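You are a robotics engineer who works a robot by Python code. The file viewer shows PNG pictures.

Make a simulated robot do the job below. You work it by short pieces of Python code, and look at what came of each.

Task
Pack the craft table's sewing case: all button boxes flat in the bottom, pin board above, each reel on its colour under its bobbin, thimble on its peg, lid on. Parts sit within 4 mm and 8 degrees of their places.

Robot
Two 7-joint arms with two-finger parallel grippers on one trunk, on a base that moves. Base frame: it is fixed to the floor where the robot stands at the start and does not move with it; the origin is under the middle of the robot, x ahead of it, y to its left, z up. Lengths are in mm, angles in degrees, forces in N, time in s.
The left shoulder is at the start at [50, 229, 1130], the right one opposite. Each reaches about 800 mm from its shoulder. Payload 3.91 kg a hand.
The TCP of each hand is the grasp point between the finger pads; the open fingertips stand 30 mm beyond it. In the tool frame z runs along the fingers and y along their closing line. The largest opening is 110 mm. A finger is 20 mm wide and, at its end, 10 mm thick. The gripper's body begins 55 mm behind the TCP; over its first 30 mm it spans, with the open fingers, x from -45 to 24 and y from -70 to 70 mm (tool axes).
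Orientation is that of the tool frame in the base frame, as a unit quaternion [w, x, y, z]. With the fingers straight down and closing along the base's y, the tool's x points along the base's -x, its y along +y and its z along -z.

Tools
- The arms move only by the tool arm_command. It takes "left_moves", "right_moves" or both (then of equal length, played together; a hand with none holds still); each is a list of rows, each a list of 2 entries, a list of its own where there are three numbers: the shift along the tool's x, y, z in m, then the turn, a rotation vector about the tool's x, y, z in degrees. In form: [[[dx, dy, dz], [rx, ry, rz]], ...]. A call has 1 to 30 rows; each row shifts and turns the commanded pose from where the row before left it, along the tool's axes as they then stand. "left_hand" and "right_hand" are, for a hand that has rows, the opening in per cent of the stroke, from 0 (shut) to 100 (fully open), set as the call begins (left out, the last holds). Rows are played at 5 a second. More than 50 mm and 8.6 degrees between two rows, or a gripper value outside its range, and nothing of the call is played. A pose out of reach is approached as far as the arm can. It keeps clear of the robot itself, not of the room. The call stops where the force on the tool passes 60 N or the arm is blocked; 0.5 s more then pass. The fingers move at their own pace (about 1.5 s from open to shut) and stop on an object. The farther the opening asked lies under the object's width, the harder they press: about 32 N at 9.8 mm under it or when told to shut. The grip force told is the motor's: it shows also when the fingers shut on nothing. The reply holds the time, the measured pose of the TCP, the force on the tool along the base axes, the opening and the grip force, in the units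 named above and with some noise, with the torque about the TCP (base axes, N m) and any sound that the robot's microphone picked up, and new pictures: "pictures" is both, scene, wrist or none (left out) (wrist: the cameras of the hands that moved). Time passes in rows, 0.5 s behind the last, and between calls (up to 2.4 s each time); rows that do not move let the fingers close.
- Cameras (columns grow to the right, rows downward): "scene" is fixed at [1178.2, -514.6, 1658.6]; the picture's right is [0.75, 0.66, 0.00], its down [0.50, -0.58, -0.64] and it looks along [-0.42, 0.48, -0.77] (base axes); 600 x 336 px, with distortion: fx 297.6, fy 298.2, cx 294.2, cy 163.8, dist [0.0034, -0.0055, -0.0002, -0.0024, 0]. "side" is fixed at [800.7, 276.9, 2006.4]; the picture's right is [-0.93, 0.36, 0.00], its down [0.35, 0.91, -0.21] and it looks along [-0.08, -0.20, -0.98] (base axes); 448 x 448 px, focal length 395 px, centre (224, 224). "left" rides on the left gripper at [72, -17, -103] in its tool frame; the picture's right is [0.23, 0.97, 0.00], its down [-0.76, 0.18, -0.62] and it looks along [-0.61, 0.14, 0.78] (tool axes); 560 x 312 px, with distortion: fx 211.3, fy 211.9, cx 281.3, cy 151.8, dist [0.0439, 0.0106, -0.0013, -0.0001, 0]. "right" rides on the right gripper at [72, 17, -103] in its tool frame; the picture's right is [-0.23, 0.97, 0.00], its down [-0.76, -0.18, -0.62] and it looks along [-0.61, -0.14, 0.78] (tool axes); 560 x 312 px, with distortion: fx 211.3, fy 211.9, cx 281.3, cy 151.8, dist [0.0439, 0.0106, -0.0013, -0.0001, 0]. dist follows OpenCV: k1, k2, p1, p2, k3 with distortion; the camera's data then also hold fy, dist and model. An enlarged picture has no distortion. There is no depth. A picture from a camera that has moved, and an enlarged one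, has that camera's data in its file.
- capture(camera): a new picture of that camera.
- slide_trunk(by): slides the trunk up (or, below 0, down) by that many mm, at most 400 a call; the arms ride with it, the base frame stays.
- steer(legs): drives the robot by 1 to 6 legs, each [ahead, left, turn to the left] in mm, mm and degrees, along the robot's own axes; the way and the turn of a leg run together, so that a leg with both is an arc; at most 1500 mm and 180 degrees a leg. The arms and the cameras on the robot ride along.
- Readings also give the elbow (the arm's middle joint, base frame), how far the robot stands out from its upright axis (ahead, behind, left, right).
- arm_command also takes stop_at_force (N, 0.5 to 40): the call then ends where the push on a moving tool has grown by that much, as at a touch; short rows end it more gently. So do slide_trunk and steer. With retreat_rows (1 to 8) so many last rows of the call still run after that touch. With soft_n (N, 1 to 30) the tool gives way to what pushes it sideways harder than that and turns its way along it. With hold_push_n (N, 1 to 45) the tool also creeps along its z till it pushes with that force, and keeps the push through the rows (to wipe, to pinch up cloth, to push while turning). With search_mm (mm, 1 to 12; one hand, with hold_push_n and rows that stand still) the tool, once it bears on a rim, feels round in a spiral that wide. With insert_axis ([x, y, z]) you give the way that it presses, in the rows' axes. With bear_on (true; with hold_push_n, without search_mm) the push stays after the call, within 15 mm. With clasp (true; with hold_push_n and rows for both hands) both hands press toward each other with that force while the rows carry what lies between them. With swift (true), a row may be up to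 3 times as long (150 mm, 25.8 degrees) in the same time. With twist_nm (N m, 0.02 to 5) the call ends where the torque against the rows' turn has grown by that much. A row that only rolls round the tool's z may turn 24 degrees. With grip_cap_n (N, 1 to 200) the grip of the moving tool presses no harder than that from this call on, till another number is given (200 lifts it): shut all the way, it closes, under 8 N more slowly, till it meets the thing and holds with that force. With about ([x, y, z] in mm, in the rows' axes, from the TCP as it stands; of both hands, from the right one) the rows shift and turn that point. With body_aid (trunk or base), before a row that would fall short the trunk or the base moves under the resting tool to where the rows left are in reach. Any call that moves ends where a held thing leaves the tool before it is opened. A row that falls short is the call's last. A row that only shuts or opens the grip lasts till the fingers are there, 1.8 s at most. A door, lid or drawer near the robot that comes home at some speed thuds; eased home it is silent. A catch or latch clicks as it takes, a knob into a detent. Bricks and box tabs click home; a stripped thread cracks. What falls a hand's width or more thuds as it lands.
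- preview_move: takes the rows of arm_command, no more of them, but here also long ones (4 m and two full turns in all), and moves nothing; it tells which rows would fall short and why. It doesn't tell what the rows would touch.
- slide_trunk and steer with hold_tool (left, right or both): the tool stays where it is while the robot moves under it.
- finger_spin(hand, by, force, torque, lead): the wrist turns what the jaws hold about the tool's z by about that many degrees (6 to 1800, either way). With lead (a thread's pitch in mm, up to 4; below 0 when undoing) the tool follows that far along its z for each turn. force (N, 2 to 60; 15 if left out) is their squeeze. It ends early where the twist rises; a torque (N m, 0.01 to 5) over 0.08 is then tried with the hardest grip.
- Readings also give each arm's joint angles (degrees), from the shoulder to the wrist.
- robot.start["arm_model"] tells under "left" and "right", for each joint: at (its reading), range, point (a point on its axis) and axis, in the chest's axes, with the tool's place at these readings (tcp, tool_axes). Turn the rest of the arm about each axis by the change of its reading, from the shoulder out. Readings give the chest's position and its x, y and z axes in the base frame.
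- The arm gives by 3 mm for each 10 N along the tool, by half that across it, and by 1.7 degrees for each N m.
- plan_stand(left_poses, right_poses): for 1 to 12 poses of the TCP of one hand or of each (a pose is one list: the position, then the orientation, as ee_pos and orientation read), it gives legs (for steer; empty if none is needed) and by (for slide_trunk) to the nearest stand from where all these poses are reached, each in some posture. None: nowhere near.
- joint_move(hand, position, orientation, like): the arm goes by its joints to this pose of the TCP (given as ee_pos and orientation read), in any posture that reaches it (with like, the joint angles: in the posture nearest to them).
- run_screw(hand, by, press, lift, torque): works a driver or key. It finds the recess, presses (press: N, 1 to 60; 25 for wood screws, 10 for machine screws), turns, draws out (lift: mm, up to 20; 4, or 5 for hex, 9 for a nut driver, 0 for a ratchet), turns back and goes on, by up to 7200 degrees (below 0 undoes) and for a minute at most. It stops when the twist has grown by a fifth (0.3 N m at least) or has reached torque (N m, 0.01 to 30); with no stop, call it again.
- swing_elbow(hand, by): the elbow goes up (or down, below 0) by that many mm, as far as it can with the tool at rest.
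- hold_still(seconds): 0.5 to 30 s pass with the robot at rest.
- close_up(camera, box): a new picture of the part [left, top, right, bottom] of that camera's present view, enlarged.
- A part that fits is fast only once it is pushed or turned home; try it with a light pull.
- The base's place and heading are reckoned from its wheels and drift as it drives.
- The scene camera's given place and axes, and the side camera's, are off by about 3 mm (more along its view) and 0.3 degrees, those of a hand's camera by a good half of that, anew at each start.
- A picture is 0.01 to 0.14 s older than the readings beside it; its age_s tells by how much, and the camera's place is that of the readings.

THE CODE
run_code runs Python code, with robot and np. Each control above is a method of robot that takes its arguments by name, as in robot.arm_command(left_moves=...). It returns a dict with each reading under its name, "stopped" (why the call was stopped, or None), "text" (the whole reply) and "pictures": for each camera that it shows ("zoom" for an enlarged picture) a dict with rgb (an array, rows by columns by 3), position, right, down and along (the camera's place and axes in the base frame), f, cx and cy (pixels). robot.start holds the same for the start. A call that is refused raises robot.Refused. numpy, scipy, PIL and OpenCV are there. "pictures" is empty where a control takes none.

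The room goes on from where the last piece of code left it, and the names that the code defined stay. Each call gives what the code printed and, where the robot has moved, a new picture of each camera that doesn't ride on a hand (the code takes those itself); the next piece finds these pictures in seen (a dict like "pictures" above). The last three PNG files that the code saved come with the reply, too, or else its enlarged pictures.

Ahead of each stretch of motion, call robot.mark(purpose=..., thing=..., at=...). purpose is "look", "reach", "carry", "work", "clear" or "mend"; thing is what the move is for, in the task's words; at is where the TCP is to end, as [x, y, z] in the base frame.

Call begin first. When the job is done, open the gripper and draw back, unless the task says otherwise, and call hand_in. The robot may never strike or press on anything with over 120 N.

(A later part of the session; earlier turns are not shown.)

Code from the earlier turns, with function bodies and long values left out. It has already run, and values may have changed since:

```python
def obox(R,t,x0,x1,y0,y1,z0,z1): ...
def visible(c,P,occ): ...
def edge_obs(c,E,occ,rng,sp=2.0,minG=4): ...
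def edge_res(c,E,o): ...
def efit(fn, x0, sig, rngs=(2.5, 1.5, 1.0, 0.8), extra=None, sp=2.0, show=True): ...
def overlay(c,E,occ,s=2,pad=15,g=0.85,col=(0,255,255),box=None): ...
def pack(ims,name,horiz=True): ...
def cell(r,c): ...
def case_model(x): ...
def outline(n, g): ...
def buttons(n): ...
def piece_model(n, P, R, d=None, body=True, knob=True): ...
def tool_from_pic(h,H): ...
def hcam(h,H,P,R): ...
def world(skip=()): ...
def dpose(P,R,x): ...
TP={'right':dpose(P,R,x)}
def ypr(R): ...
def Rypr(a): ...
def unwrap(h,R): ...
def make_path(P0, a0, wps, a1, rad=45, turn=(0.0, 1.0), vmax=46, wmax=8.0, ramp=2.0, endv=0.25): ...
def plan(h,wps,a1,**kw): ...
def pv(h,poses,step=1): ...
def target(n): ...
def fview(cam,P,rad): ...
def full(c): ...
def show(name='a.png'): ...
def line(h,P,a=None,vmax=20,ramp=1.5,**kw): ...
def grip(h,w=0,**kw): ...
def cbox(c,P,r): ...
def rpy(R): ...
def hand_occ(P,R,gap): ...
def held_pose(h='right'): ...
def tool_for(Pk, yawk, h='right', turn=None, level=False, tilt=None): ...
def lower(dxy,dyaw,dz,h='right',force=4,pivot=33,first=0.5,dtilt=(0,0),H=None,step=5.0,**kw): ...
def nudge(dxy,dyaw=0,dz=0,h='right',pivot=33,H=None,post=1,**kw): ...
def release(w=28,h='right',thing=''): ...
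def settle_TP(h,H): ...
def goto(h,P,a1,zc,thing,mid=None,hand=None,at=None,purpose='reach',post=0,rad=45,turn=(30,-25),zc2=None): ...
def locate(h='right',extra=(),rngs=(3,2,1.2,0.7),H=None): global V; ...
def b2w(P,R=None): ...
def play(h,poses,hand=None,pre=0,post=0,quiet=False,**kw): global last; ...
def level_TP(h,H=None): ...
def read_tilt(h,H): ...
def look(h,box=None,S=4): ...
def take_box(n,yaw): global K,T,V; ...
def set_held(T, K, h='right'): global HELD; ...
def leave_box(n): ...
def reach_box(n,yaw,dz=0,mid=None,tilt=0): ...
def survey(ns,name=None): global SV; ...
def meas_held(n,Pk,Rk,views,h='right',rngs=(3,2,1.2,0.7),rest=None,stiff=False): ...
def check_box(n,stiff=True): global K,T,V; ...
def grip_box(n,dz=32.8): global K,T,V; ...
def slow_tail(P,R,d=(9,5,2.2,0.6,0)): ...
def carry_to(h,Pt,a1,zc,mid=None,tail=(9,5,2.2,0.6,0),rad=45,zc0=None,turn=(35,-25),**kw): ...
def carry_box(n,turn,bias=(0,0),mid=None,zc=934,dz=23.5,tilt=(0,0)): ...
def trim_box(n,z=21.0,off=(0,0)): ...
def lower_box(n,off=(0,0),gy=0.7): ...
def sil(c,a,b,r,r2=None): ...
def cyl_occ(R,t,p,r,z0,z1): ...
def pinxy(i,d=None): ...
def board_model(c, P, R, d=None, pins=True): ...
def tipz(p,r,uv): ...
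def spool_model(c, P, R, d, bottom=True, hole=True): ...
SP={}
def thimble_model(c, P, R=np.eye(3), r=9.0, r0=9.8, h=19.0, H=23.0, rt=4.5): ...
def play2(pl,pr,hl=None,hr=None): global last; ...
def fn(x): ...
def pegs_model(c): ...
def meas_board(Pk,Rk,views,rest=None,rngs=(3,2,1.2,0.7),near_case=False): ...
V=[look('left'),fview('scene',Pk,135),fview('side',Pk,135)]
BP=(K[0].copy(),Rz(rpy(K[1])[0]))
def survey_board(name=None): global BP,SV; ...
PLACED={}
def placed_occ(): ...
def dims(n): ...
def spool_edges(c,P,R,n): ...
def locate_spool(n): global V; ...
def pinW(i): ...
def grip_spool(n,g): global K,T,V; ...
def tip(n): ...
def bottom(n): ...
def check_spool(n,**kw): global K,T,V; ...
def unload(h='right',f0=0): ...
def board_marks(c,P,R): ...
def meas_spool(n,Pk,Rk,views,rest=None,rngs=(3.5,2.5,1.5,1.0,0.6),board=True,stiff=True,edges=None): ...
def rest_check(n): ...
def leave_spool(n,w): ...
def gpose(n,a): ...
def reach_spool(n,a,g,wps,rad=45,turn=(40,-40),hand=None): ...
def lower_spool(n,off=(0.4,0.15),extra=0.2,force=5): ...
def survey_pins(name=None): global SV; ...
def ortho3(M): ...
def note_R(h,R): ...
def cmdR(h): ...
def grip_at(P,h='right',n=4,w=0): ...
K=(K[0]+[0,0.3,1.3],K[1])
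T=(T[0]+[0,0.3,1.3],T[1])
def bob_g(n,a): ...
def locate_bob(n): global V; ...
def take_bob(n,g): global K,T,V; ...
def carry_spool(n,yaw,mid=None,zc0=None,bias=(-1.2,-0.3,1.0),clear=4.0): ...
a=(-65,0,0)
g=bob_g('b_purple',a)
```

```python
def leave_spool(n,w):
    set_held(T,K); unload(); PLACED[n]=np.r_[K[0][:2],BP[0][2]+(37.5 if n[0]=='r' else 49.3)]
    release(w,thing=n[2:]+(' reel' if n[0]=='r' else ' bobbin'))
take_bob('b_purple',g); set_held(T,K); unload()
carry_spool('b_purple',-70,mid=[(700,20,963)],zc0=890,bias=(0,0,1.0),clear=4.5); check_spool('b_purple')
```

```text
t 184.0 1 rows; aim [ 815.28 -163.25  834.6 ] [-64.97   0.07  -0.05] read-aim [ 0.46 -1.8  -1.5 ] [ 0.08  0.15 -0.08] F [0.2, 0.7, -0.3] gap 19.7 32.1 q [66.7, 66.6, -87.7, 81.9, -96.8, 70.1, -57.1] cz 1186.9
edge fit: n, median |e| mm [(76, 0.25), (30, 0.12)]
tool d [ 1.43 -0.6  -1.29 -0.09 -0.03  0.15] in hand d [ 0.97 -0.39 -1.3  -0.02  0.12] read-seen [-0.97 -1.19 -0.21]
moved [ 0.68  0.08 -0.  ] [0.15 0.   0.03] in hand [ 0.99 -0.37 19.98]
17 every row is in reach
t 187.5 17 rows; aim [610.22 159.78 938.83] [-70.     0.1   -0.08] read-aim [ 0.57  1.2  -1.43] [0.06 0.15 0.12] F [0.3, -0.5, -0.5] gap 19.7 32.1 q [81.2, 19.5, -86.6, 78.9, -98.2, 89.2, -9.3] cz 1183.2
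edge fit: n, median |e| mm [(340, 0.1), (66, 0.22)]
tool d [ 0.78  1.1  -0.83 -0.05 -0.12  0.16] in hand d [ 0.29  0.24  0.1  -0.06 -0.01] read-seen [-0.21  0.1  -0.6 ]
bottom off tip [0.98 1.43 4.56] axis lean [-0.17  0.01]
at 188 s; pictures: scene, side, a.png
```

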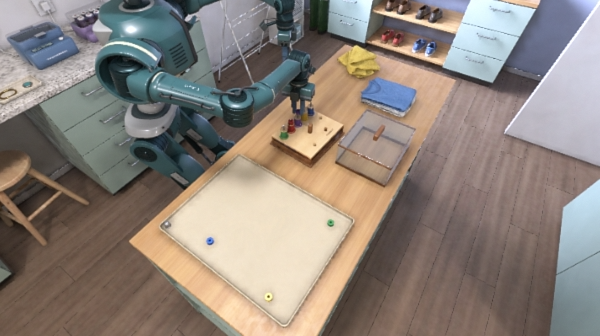

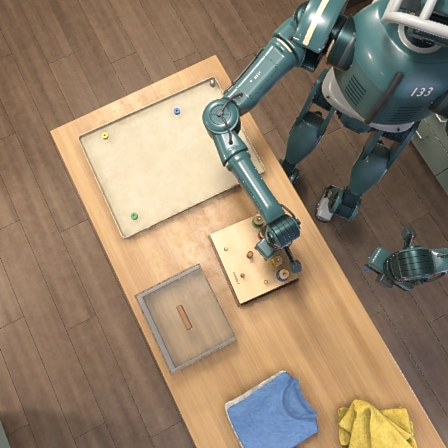

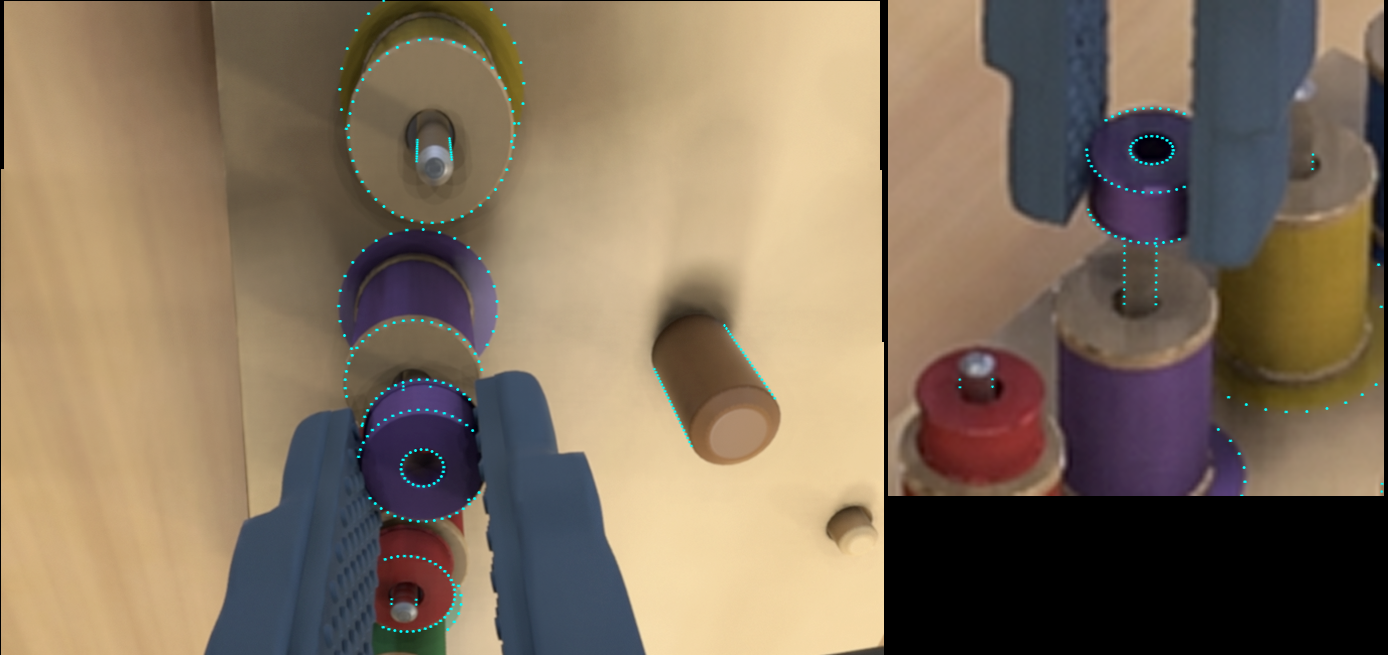

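```python
lower_spool('b_purple',off=(0.2,0.0),extra=-1.1,force=6); rest_check('b_purple')
```

```text
t 189.1 7 rows; aim [610.25 159.44 916.93] [-69.94   0.14  -0.07] read-aim [ 0.45 -0.86  0.17] [0.09 0.11 0.1 ] F [0.5, -0.2, 3.8] gap 19.7 32.1 q [79.3, 19.5, -87.6, 78.6, -99.6, 87.2, -9.4] cz 1183.3
edge fit: n, median |e| mm [(289, 0.09), (58, 0.2)]
tool d [ 0.08 -0.46  0.08  0.02 -0.07  0.2 ] in hand d [ 0.05  0.04  0.01 -0.01  0.02] read-seen [ 0.37 -0.4   0.09]
bottom off tip [  0.34  -0.39 -16.44] axis lean [-0.25 -0.03]
above seat 1.1616587822792113
at 189 s; pictures: scene, side, a.png
```

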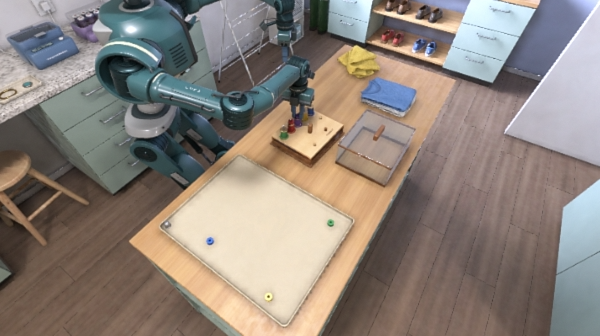

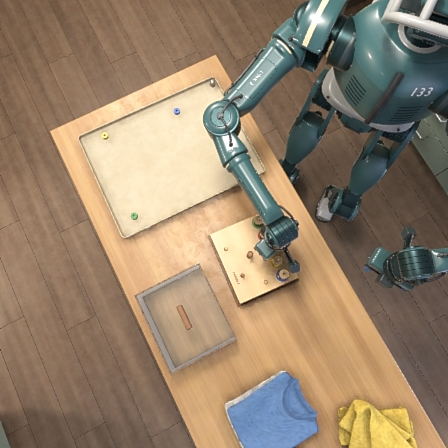

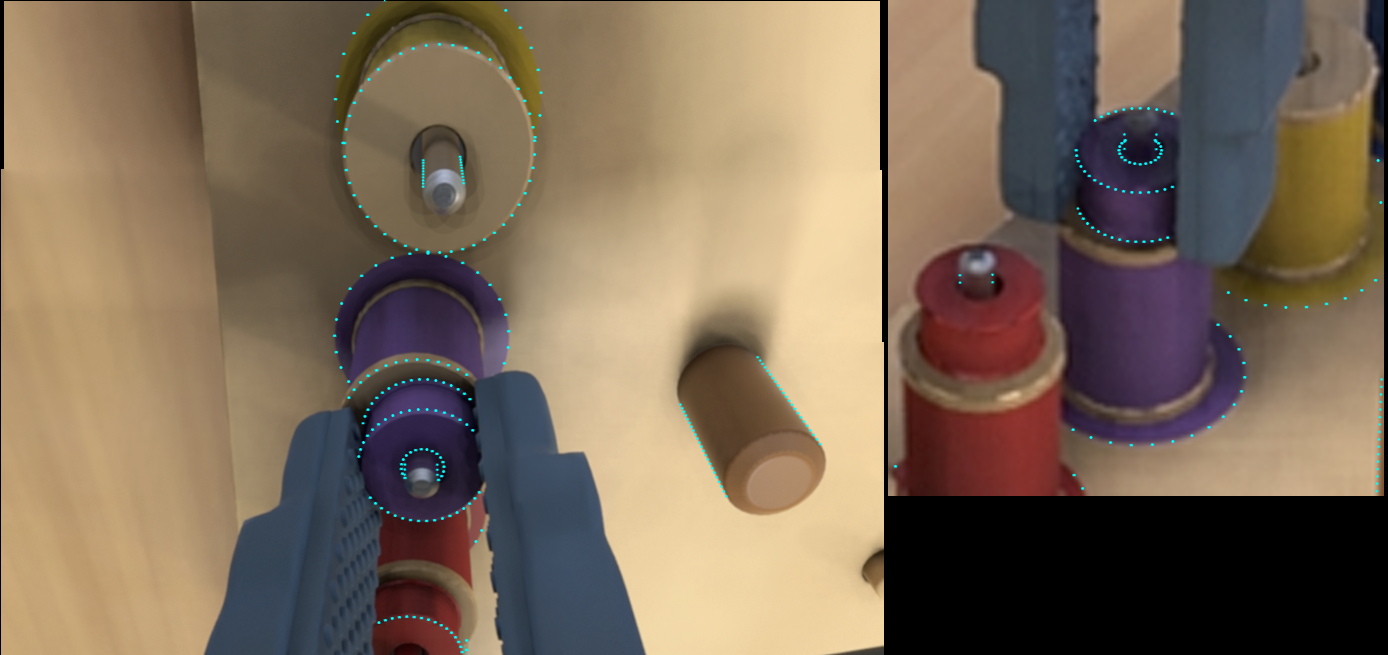

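```python
leave_spool('b_purple',33)
a=(-70,0,0); g=bob_g('b_blue',a)
reach_spool('b_blue',a,g+[1.0,1.0,4.0],[(660,0,956),np.r_[g[:2],890]],rad=45,turn=(30,-40))
locate_bob('b_blue'); print(TP['right'][0]-g)
```

```text
18 every row is in reach
t 193.8 18 rows; aim [ 718.69 -378.14  838.6 ] [-70.  -0.   0.] read-aim [-3.1  -1.34  1.  ] [-0.01  0.    0.  ] F [-0.2, -0.5, -0.2] gap 33.7 0.1 q [64.3, 105.2, -100.6, 107.4, -94.6, 54.2, -65.1] cz 1183.5
edge fit: n, median |e| mm [(93, 0.22)]
tool d [-3.32 -0.87  1.15] [0.13 0.33 0.6 ] read-seen [ 0.22 -0.47 -0.15]
[-2.32  0.13  5.15]
at 194 s; pictures: scene, side, a.png
```

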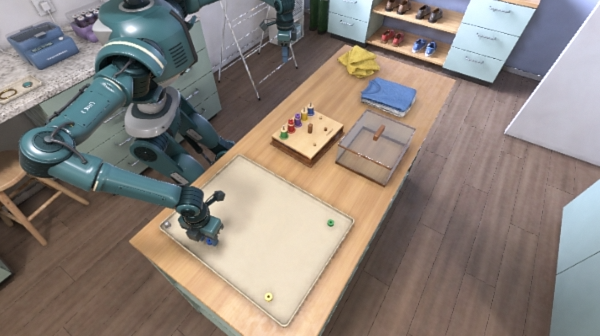

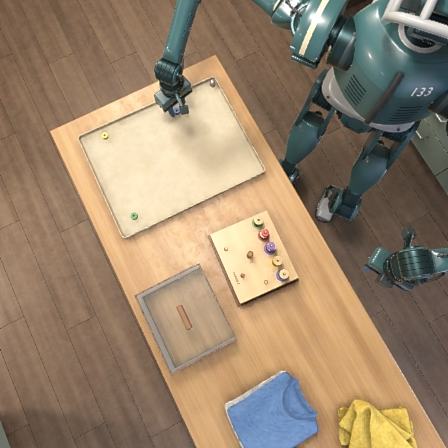

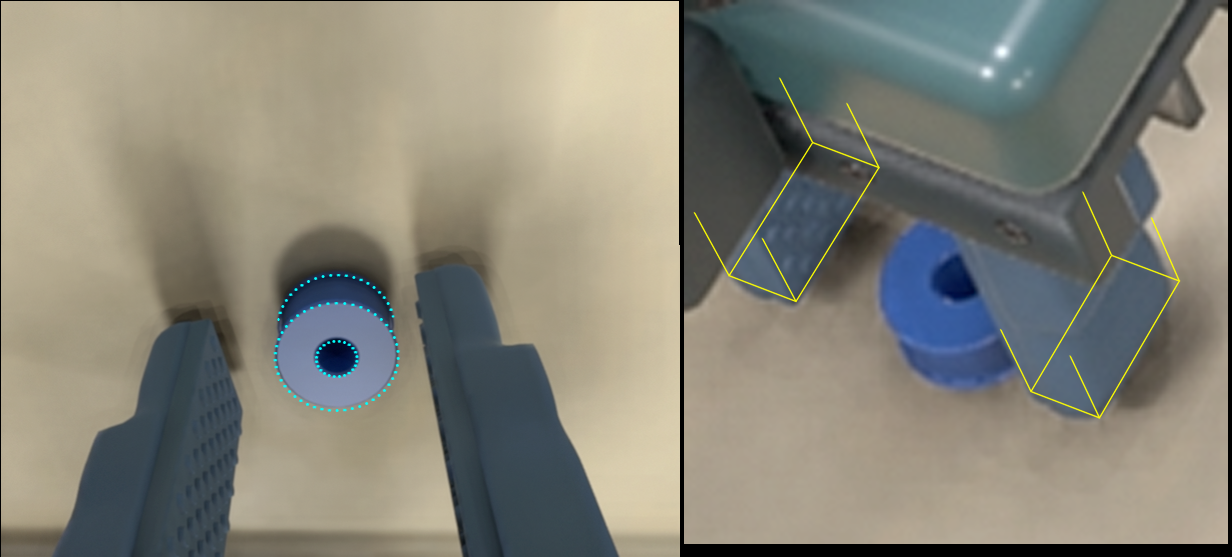

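```python
take_bob('b_blue',g+[-0.6,0,0.3]); set_held(T,K); unload()
carry_spool('b_blue',-70,mid=[(660,0,964)],zc0=885,bias=(-1.8,-0.5,1.2),clear=4.5); check_spool('b_blue')
```

```text
t 195.2 1 rows; aim [ 717.09 -379.14  834.9 ] [-70.01   0.02   0.01] read-aim [ 1.   -1.22 -1.1 ] [ 0.01 -0.09  0.08] F [0.2, 0.1, -0.5] gap 19.4 31.6 q [64.0, 104.3, -100.9, 106.5, -94.6, 53.5, -65.1] cz 1183.5
edge fit: n, median |e| mm [(75, 0.3), (25, 0.1)]
tool d [ 0.63  0.06 -0.99  0.09 -0.1  -0.03] in hand d [ 0.21 -0.32 -0.99  0.12  0.  ] read-seen [ 0.37 -1.28 -0.11]
moved [0.3  0.18 0.  ] [-0.03  0.01  0.05] in hand [ 0.01  0.24 20.58]
23 every row is in reach
t 200.1 23 rows; aim [603.2  245.84 939.68] [-70.     0.02   0.05] read-aim [1.55 0.8  0.42] [-0.01 -0.08  0.05] F [0.0, -0.2, 0.6] gap 19.4 32.3 q [81.7, 0.4, -85.7, 49.4, -99.2, 87.9, -19.3] cz 1189.2
edge fit: n, median |e| mm [(215, 0.1), (68, 0.21)]
tool d [ 3.05  1.44 -0.6   0.07 -0.13 -0.16] in hand d [ 0.42 -0.09  0.18  0.01  0.01] read-seen [-1.49 -0.64  1.02]
bottom off tip [1.09 1.35 4.92] axis lean [-0.11 -0.13]
at 200 s; pictures: scene, side, a.png
```

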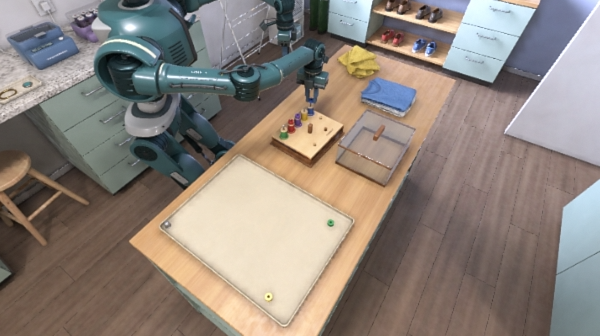

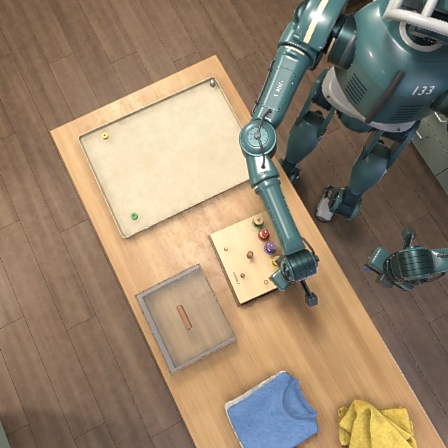

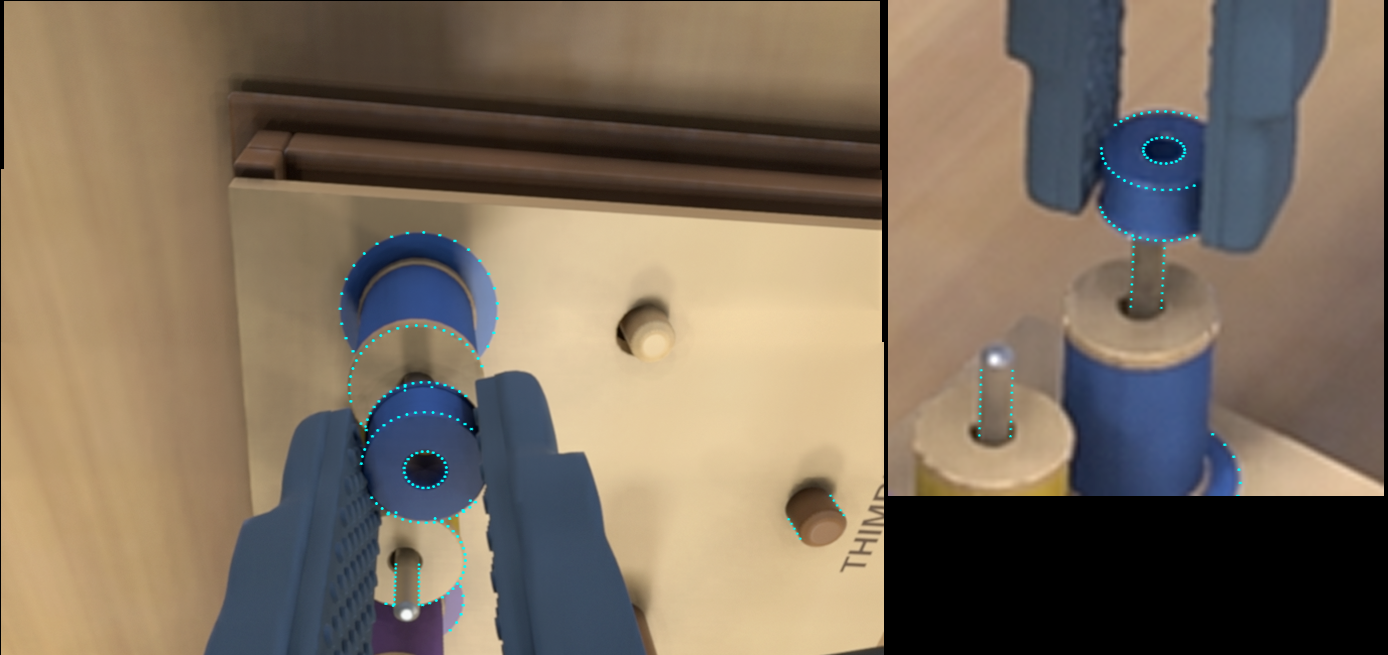

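```python
lower_spool('b_blue',off=(0.3,0.1),extra=-1.4,force=6); rest_check('b_blue')
```

```text
t 201.9 7 rows; aim [605.49 246.05 917.92] [-70.     0.01   0.08] read-aim [-0.53 -0.91  1.68] [-0.1  -0.08  0.01] F [0.5, -0.4, 0.5] gap 19.4 32.3 q [79.8, 0.3, -86.5, 48.9, -100.0, 85.9, -19.5] cz 1189.2
edge fit: n, median |e| mm [(170, 0.08), (62, 0.21)]
tool d [ 0.22 -0.33 -0.02  0.1  -0.03 -0.19] in hand d [ 0.14 -0.12  0.02  0.01  0.04] read-seen [-0.75 -0.58  1.7 ]
bottom off tip [  0.38  -0.07 -16.29] axis lean [-0.12 -0.26]
above seat 1.3602014578859567
at 202 s; pictures: scene, side, a.png
```

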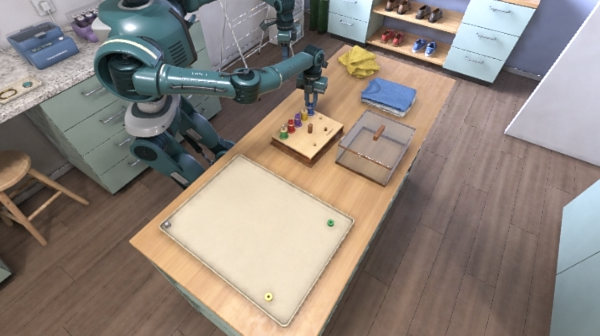

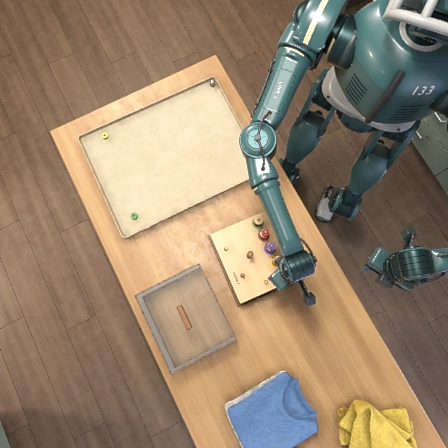

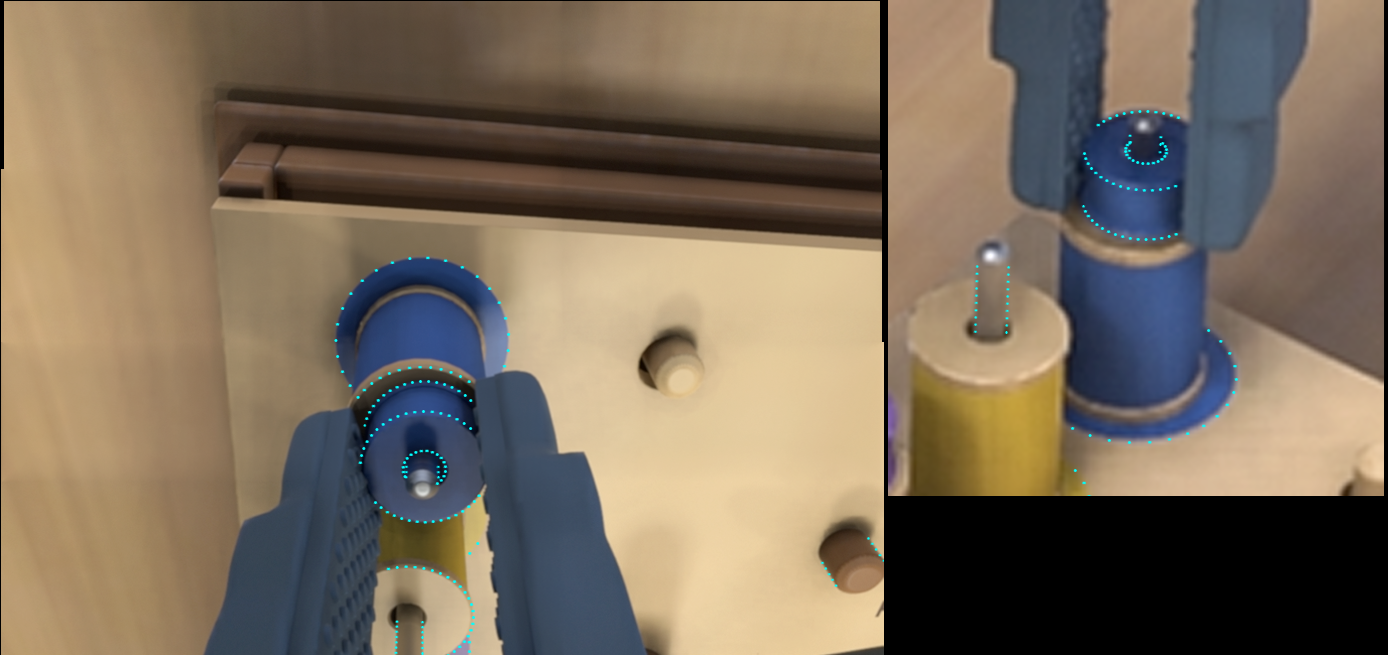

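```python
leave_spool('b_blue',33)
FLOOR=802.3
a=(-2,14,0); g=bob_g('b_green',a)
reach_spool('b_green',a,g+[0.3,0.3,5.0],[(790,30,958),np.r_[g[:2],890]],rad=45,turn=(35,-40))
locate_bob('b_green'); print(TP['right'][0]-g)
```

```text
16 every row is in reach
t 205.9 16 rows; aim [955.72 -88.23 840.83] [-2. 14. -0.] read-aim [-2.04 -3.65  0.57] [-0.22 -0.1   0.31] F [-1.2, -0.2, 0.1] gap 32.7 0.0 q [72.5, 41.0, -88.3, 38.3, -100.4, 63.2, -135.4] cz 1186.5
edge fit: n, median |e| mm [(91, 0.11)]
tool d [-2.77 -3.19  0.57] [0.53 0.15 0.54] read-seen [ 0.73 -0.46  0.  ]
[-2.47 -2.89  5.57]
at 206 s; pictures: scene, side, a.png
```

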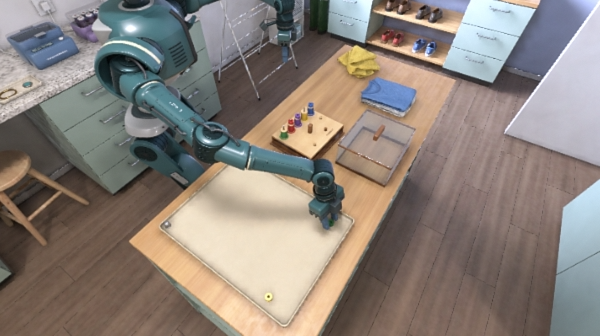

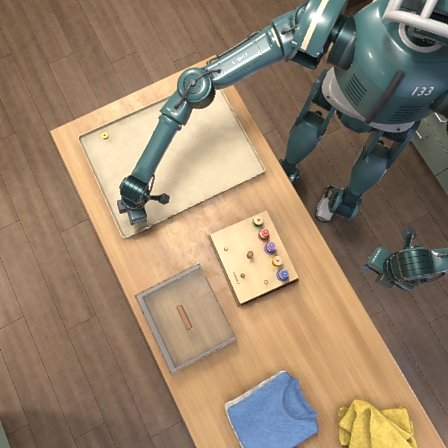

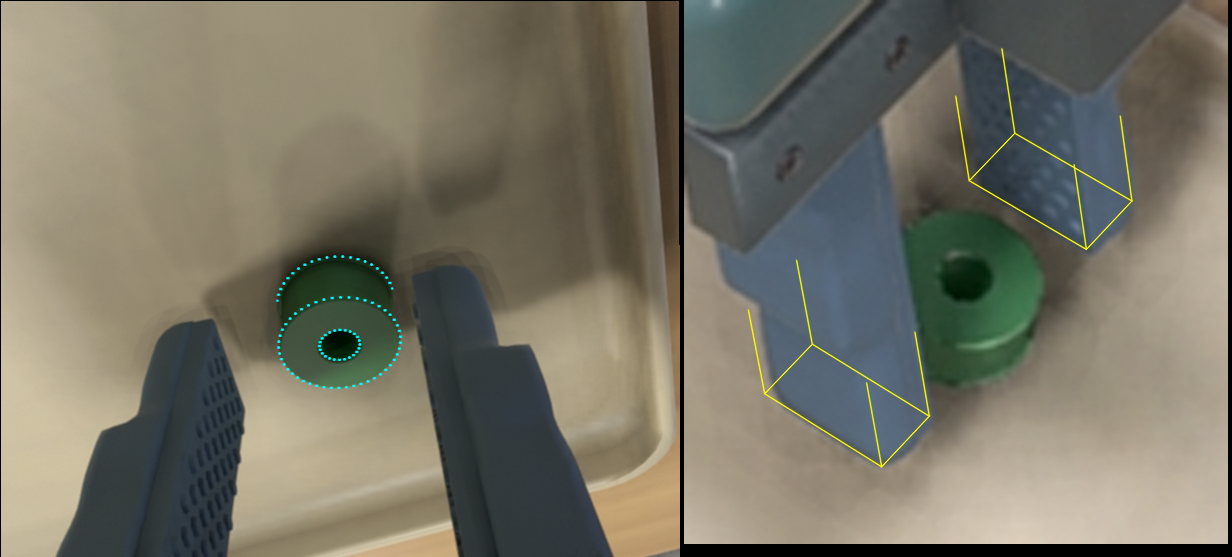

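```python
take_bob('b_green',g+[-0.4,-0.6,-0.2])
```

```text
t 207.2 1 rows; aim [955.02 -89.13 835.63] [-2.04 13.97  0.06] read-aim [0.43 1.46 1.07] [-0.18 -0.07  0.26] F [-1.2, -0.4, -0.5] gap 19.6 32.2 q [72.0, 39.5, -88.1, 35.6, -100.0, 62.6, -136.4] cz 1186.4
edge fit: n, median |e| mm [(74, 0.33), (32, 0.45)]
tool d [ 0.04  2.13  0.38  0.24  0.08 -0.06] in hand d [-0.65 -0.59  0.53  0.22 -0.05] read-seen [ 0.4  -0.67  0.7 ]
moved [0.74 1.6  0.01] [-0.11  0.04  0.02] in hand [ 0.15  0.   23.32]
at 207 s; pictures: scene, side, a.png
```

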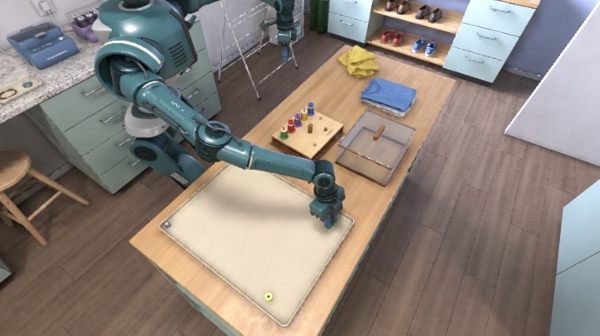

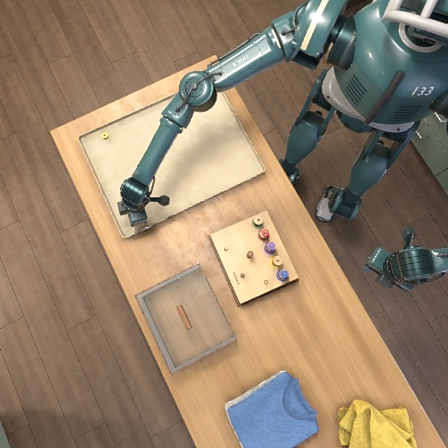

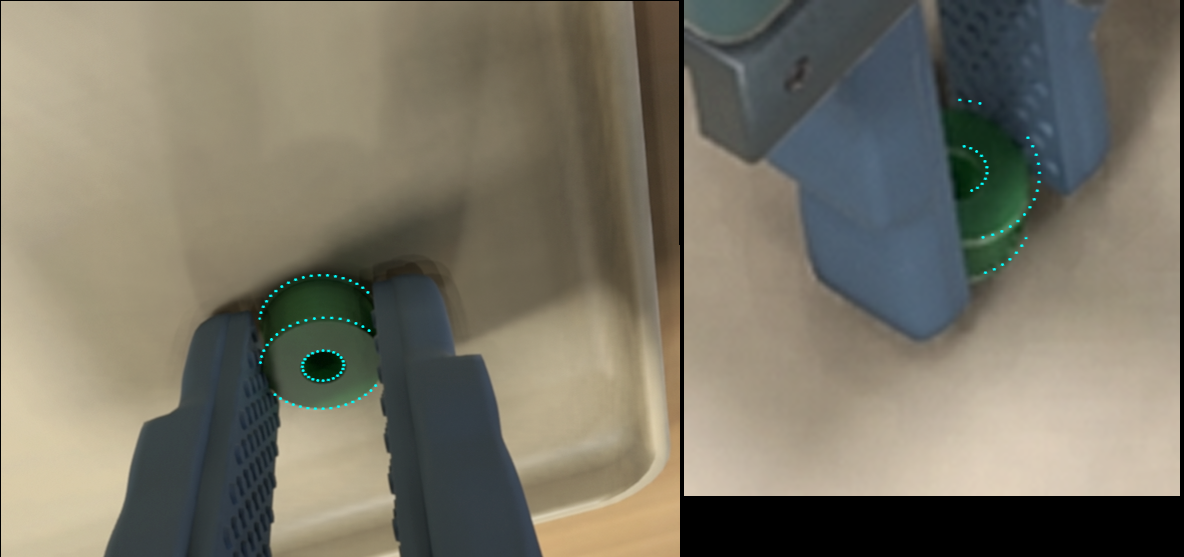

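```python
set_held(T,K); TP['right']=(TP['right'][0]-[0.3,1.0,0],TP['right'][1]); unload()
carry_spool('b_green',-72,mid=[(760,0,962)],zc0=890,bias=(-0.3,-0.3,1.0),clear=4.5); check_spool('b_green')
```

```text
18 every row is in reach
t 211.0 18 rows; aim [611.76  79.54 941.46] [-72.    13.96   0.14] read-aim [ 0.03  1.84 -0.86] [ 0.07  0.36 -0.07] F [-0.7, 0.6, 1.2] gap 19.6 31.7 q [81.6, 25.6, -89.8, 89.6, -98.1, 100.8, -2.2] cz 1189.3
edge fit: n, median |e| mm [(217, 0.15), (66, 0.23)]
tool d [ 1.18  2.86 -0.24 -0.27 -0.07  0.02] in hand d [ 0.19  0.03 -0.04 -0.02 -0.01] read-seen [-1.16 -1.02 -0.62]
bottom off tip [0.9  2.6  5.28] axis lean [-0.1   0.24]
at 211 s; pictures: scene, side, a.png
```

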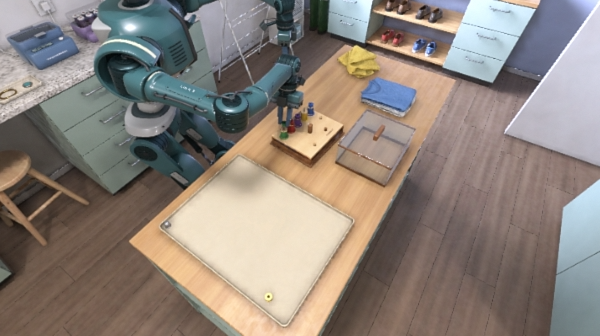

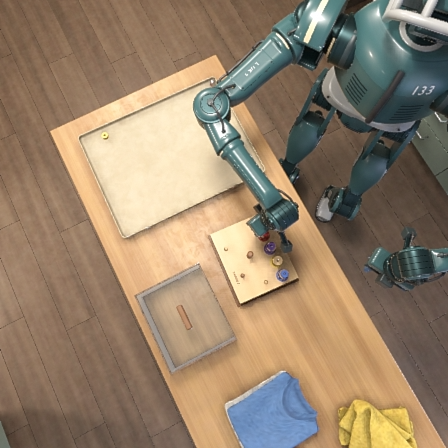

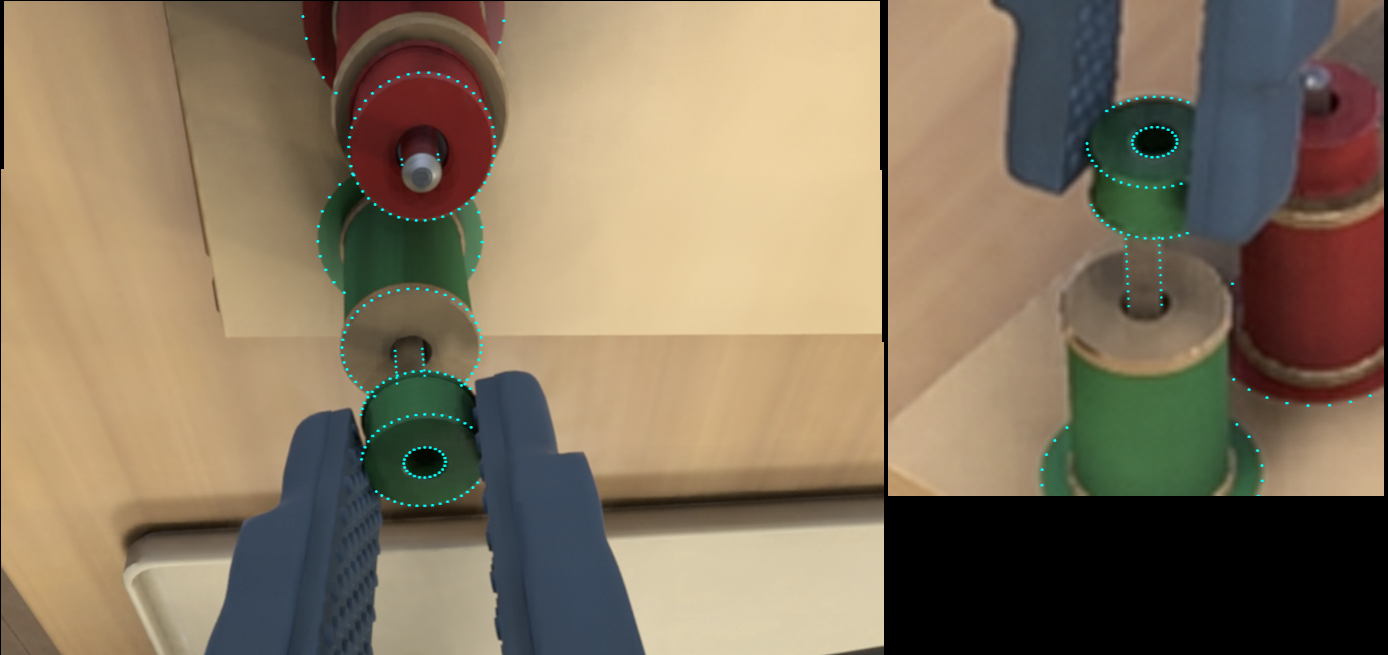

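```python
lower_spool('b_green',off=(0.1,0.3),extra=-1.3,force=6); rest_check('b_green')
```

```text
t 212.8 7 rows; aim [612.17  80.   919.72] [-72.    13.99   0.14] read-aim [-0.16 -2.02  0.58] [-0.03  0.32 -0.05] F [0.6, -0.9, 3.5] gap 19.6 32.6 q [79.7, 25.7, -90.9, 89.2, -99.9, 98.8, -2.3] cz 1189.3
edge fit: n, median |e| mm [(160, 0.25), (40, 0.32)]
tool d [ 0.84 -2.4  -0.65 -0.22 -0.06  0.08] in hand d [0.06 0.01 0.08 0.01 0.02] read-seen [-1.    0.38  1.23]
bottom off tip [  0.98  -2.19 -16.97] axis lean [-0.14  0.44]
above seat 0.5771098015859266
at 213 s; pictures: scene, side, a.png
```

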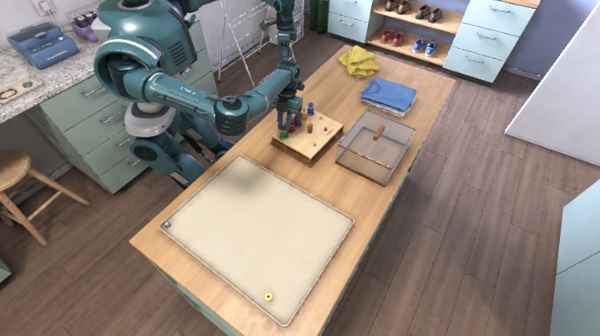

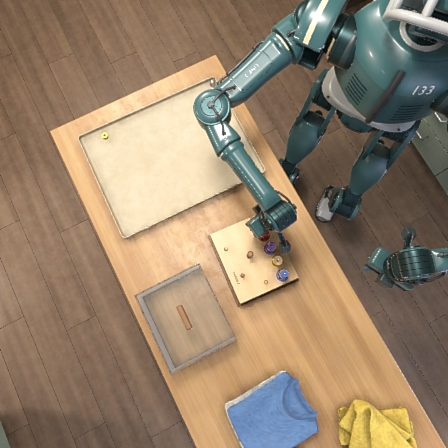

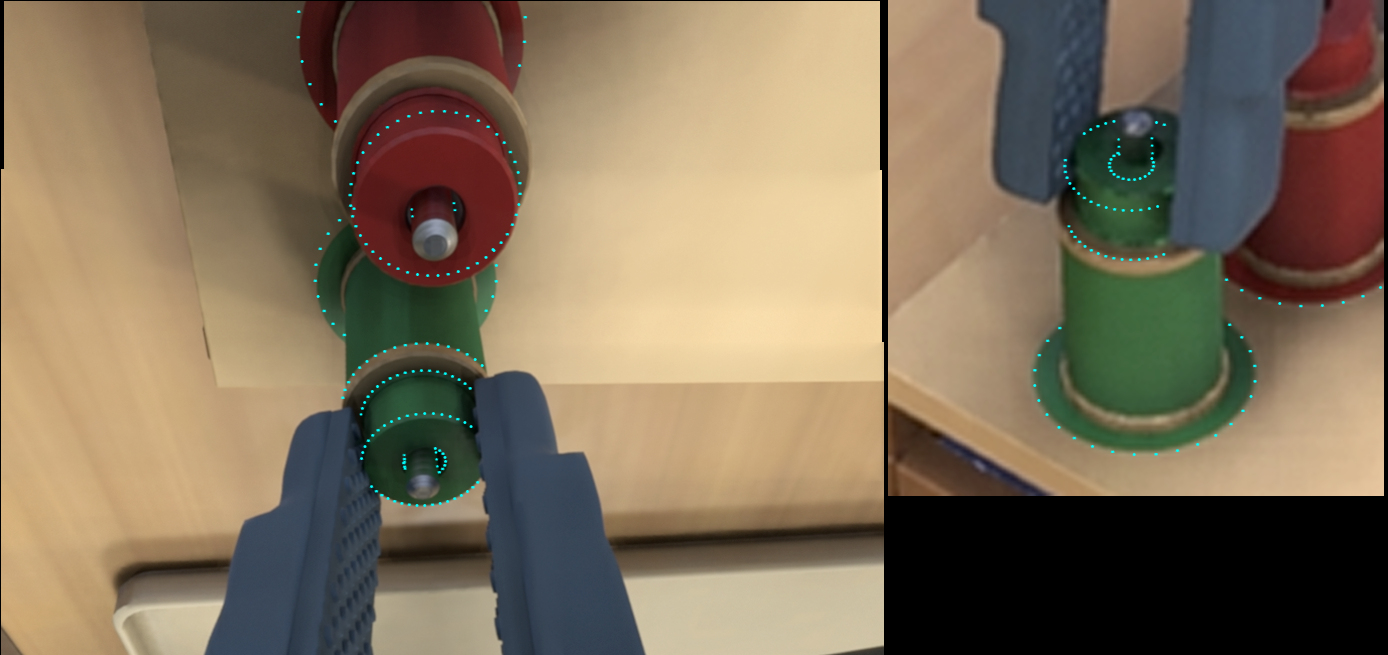

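```python
d=pinW(0)+[0.2,0,49.3]-K[0]; K=(K[0]+d,K[1]); T=(T[0]+d,T[1])
leave_spool('b_green',33)
a=(-28,13,0); g=bob_g('b_yellow',a)
reach_spool('b_yellow',a,g+[1.0,1.0,4.5],[(690,-30,958),np.r_[g[:2],890]],rad=45,turn=(35,-40))
locate_bob('b_yellow'); print(TP['right'][0]-g); survey_pins('b.png')
```

```text
18 every row is in reach
t 217.3 18 rows; aim [ 964.03 -376.21  840.28] [-28.  13.  -0.] read-aim [-2.24 -3.42  1.62] [ 0.06 -0.15 -0.2 ] F [-0.6, 0.4, -0.6] gap 33.7 0.0 q [64.8, 68.8, -87.4, 41.9, -89.9, 60.0, -135.0] cz 1187.3
edge fit: n, median |e| mm [(92, 0.09)]
tool d [-2.5  -3.34  1.68] [0.38 0.29 0.53] read-seen [ 0.25 -0.08 -0.06]
[-1.5  -2.34  6.18]
edge fit: n, median |e| mm [(595, 0.08), (512, 0.13)]
board moved [-0.18  0.    0.03]
r_yellow top off pin foot [-0.55  0.34 37.56]
b_red top off pin foot [ 0.26  0.2  49.35]
b_purple top off pin foot [ 0.27 -0.68 49.34]
b_blue top off pin foot [ 0.27 -0.53 49.15]
b_green top off pin foot [ 0.47 -0.35 49.41]
at 217 s; pictures: scene, side, a.png, b.png
```

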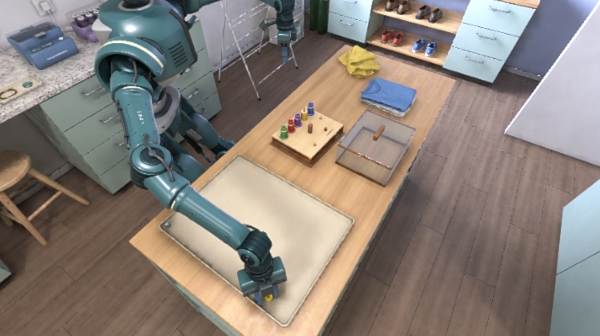

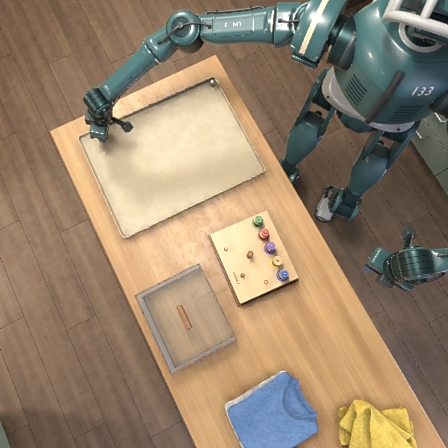

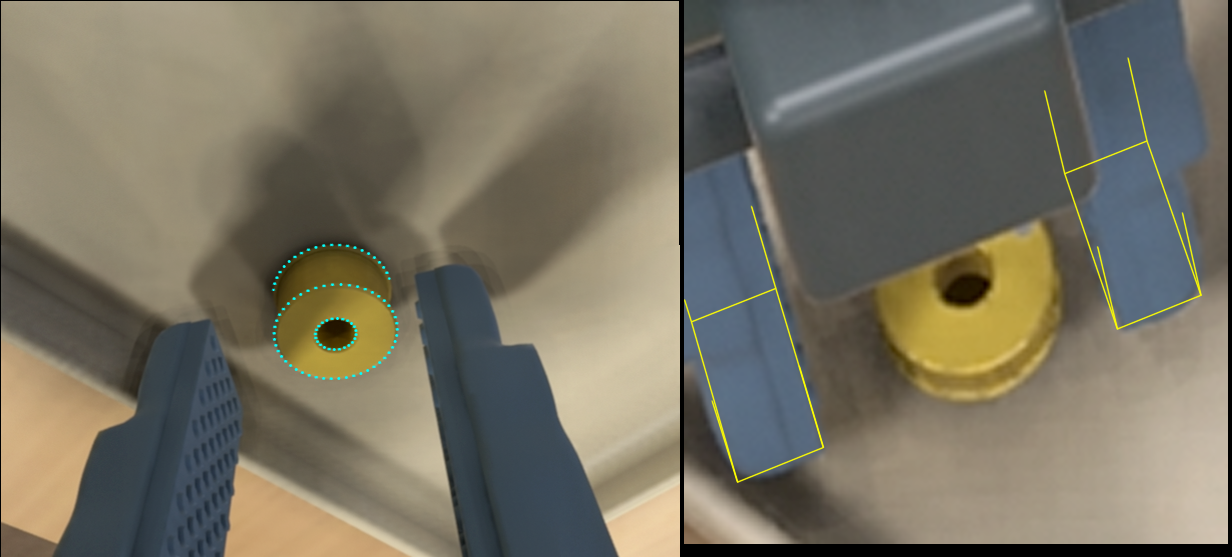

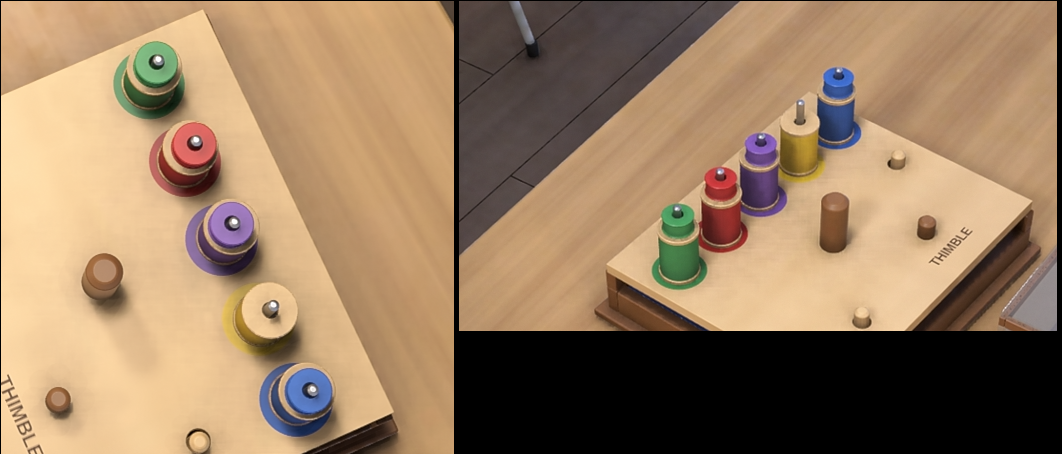

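```python
def take_bob(n,g,w=None):
    global V,T,K
    P,R=TP['right']; play('right',[(np.r_[g[:2],g[2]+(0.6 if w else 0.3)*(P[2]-g[2])],R),(g,R)],quiet=True,hand=w); grip('right',0)
    V=[look('right',[200,30,370,170]),fview('scene',SP[n]-[0,0,5],20)]
    T,K=meas_spool(n,SP[n],np.eye(3),V,rest=SP[n][2],board=False,stiff=False,rngs=(2,1.5,1,0.6)); print('moved',K[0]-SP[n],rpy(K[1]),'in hand',(K[0]-T[0])@T[1])
take_bob('b_yellow',g+[-0.4,-0.5,-0.2],w=28)
```

```text
t 218.8 1 rows; aim [ 962.63 -377.71  835.58] [-27.99  12.98  -0.02] read-aim [ 2.04  1.2  -0.08] [ 0.03 -0.05 -0.04] F [-0.4, -1.2, 0.7] gap 19.9 31.9 q [64.1, 67.5, -87.2, 40.2, -89.4, 59.4, -135.6] cz 1187.3
edge fit: n, median |e| mm [(76, 0.1), (37, 0.05)]
tool d [ 0.82  0.69 -0.29  0.02  0.1   0.07] in hand d [-0.02 -0.61 -0.3  -0.04 -0.08] read-seen [1.22 0.51 0.2 ]
moved [0.46 0.19 0.  ] [0.08 0.02 0.01] in hand [ 1.13  0.03 22.28]
at 219 s; pictures: scene, side, a.png
```

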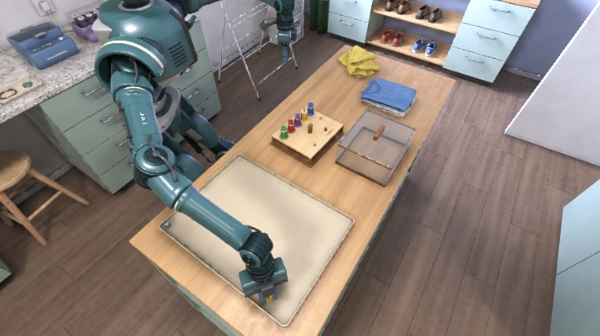

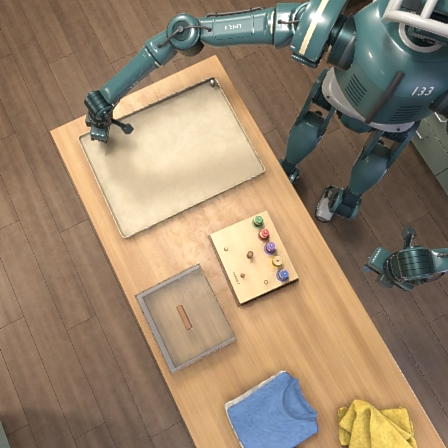

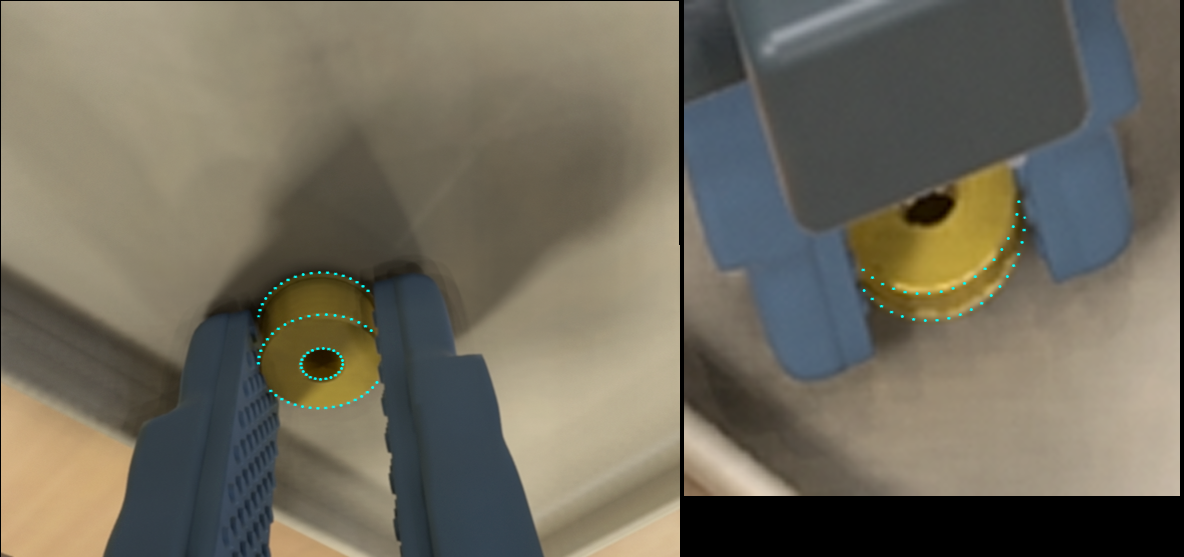

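```python
set_held(T,K); unload()
carry_spool('b_yellow',-75,mid=[(720,20,964)],zc0=890,bias=(-0.8,-1.0,1.0),clear=4.5); check_spool('b_yellow')
```

```text
24 every row is in reach
t 223.8 24 rows; aim [605.36 206.23 940.84] [-75.    12.97  -0.05] read-aim [ 1.34  1.02 -0.84] [-0.24 -0.13 -0.02] F [0.9, 0.2, 0.0] gap 19.9 31.4 q [81.6, 0.1, -85.8, 50.4, -102.0, 100.4, -13.2] cz 1184.8
edge fit: n, median |e| mm [(350, 0.11), (66, 0.14)]
tool d [ 2.63  2.07 -2.33  0.24  0.05 -0.23] in hand d [ 0.05  0.09 -0.06  0.02  0.08] read-seen [-1.29 -1.05  1.5 ]
bottom off tip [1.84 1.31 3.2 ] axis lean [ 0.09 -0.33]
at 224 s; pictures: scene, side, a.png
```

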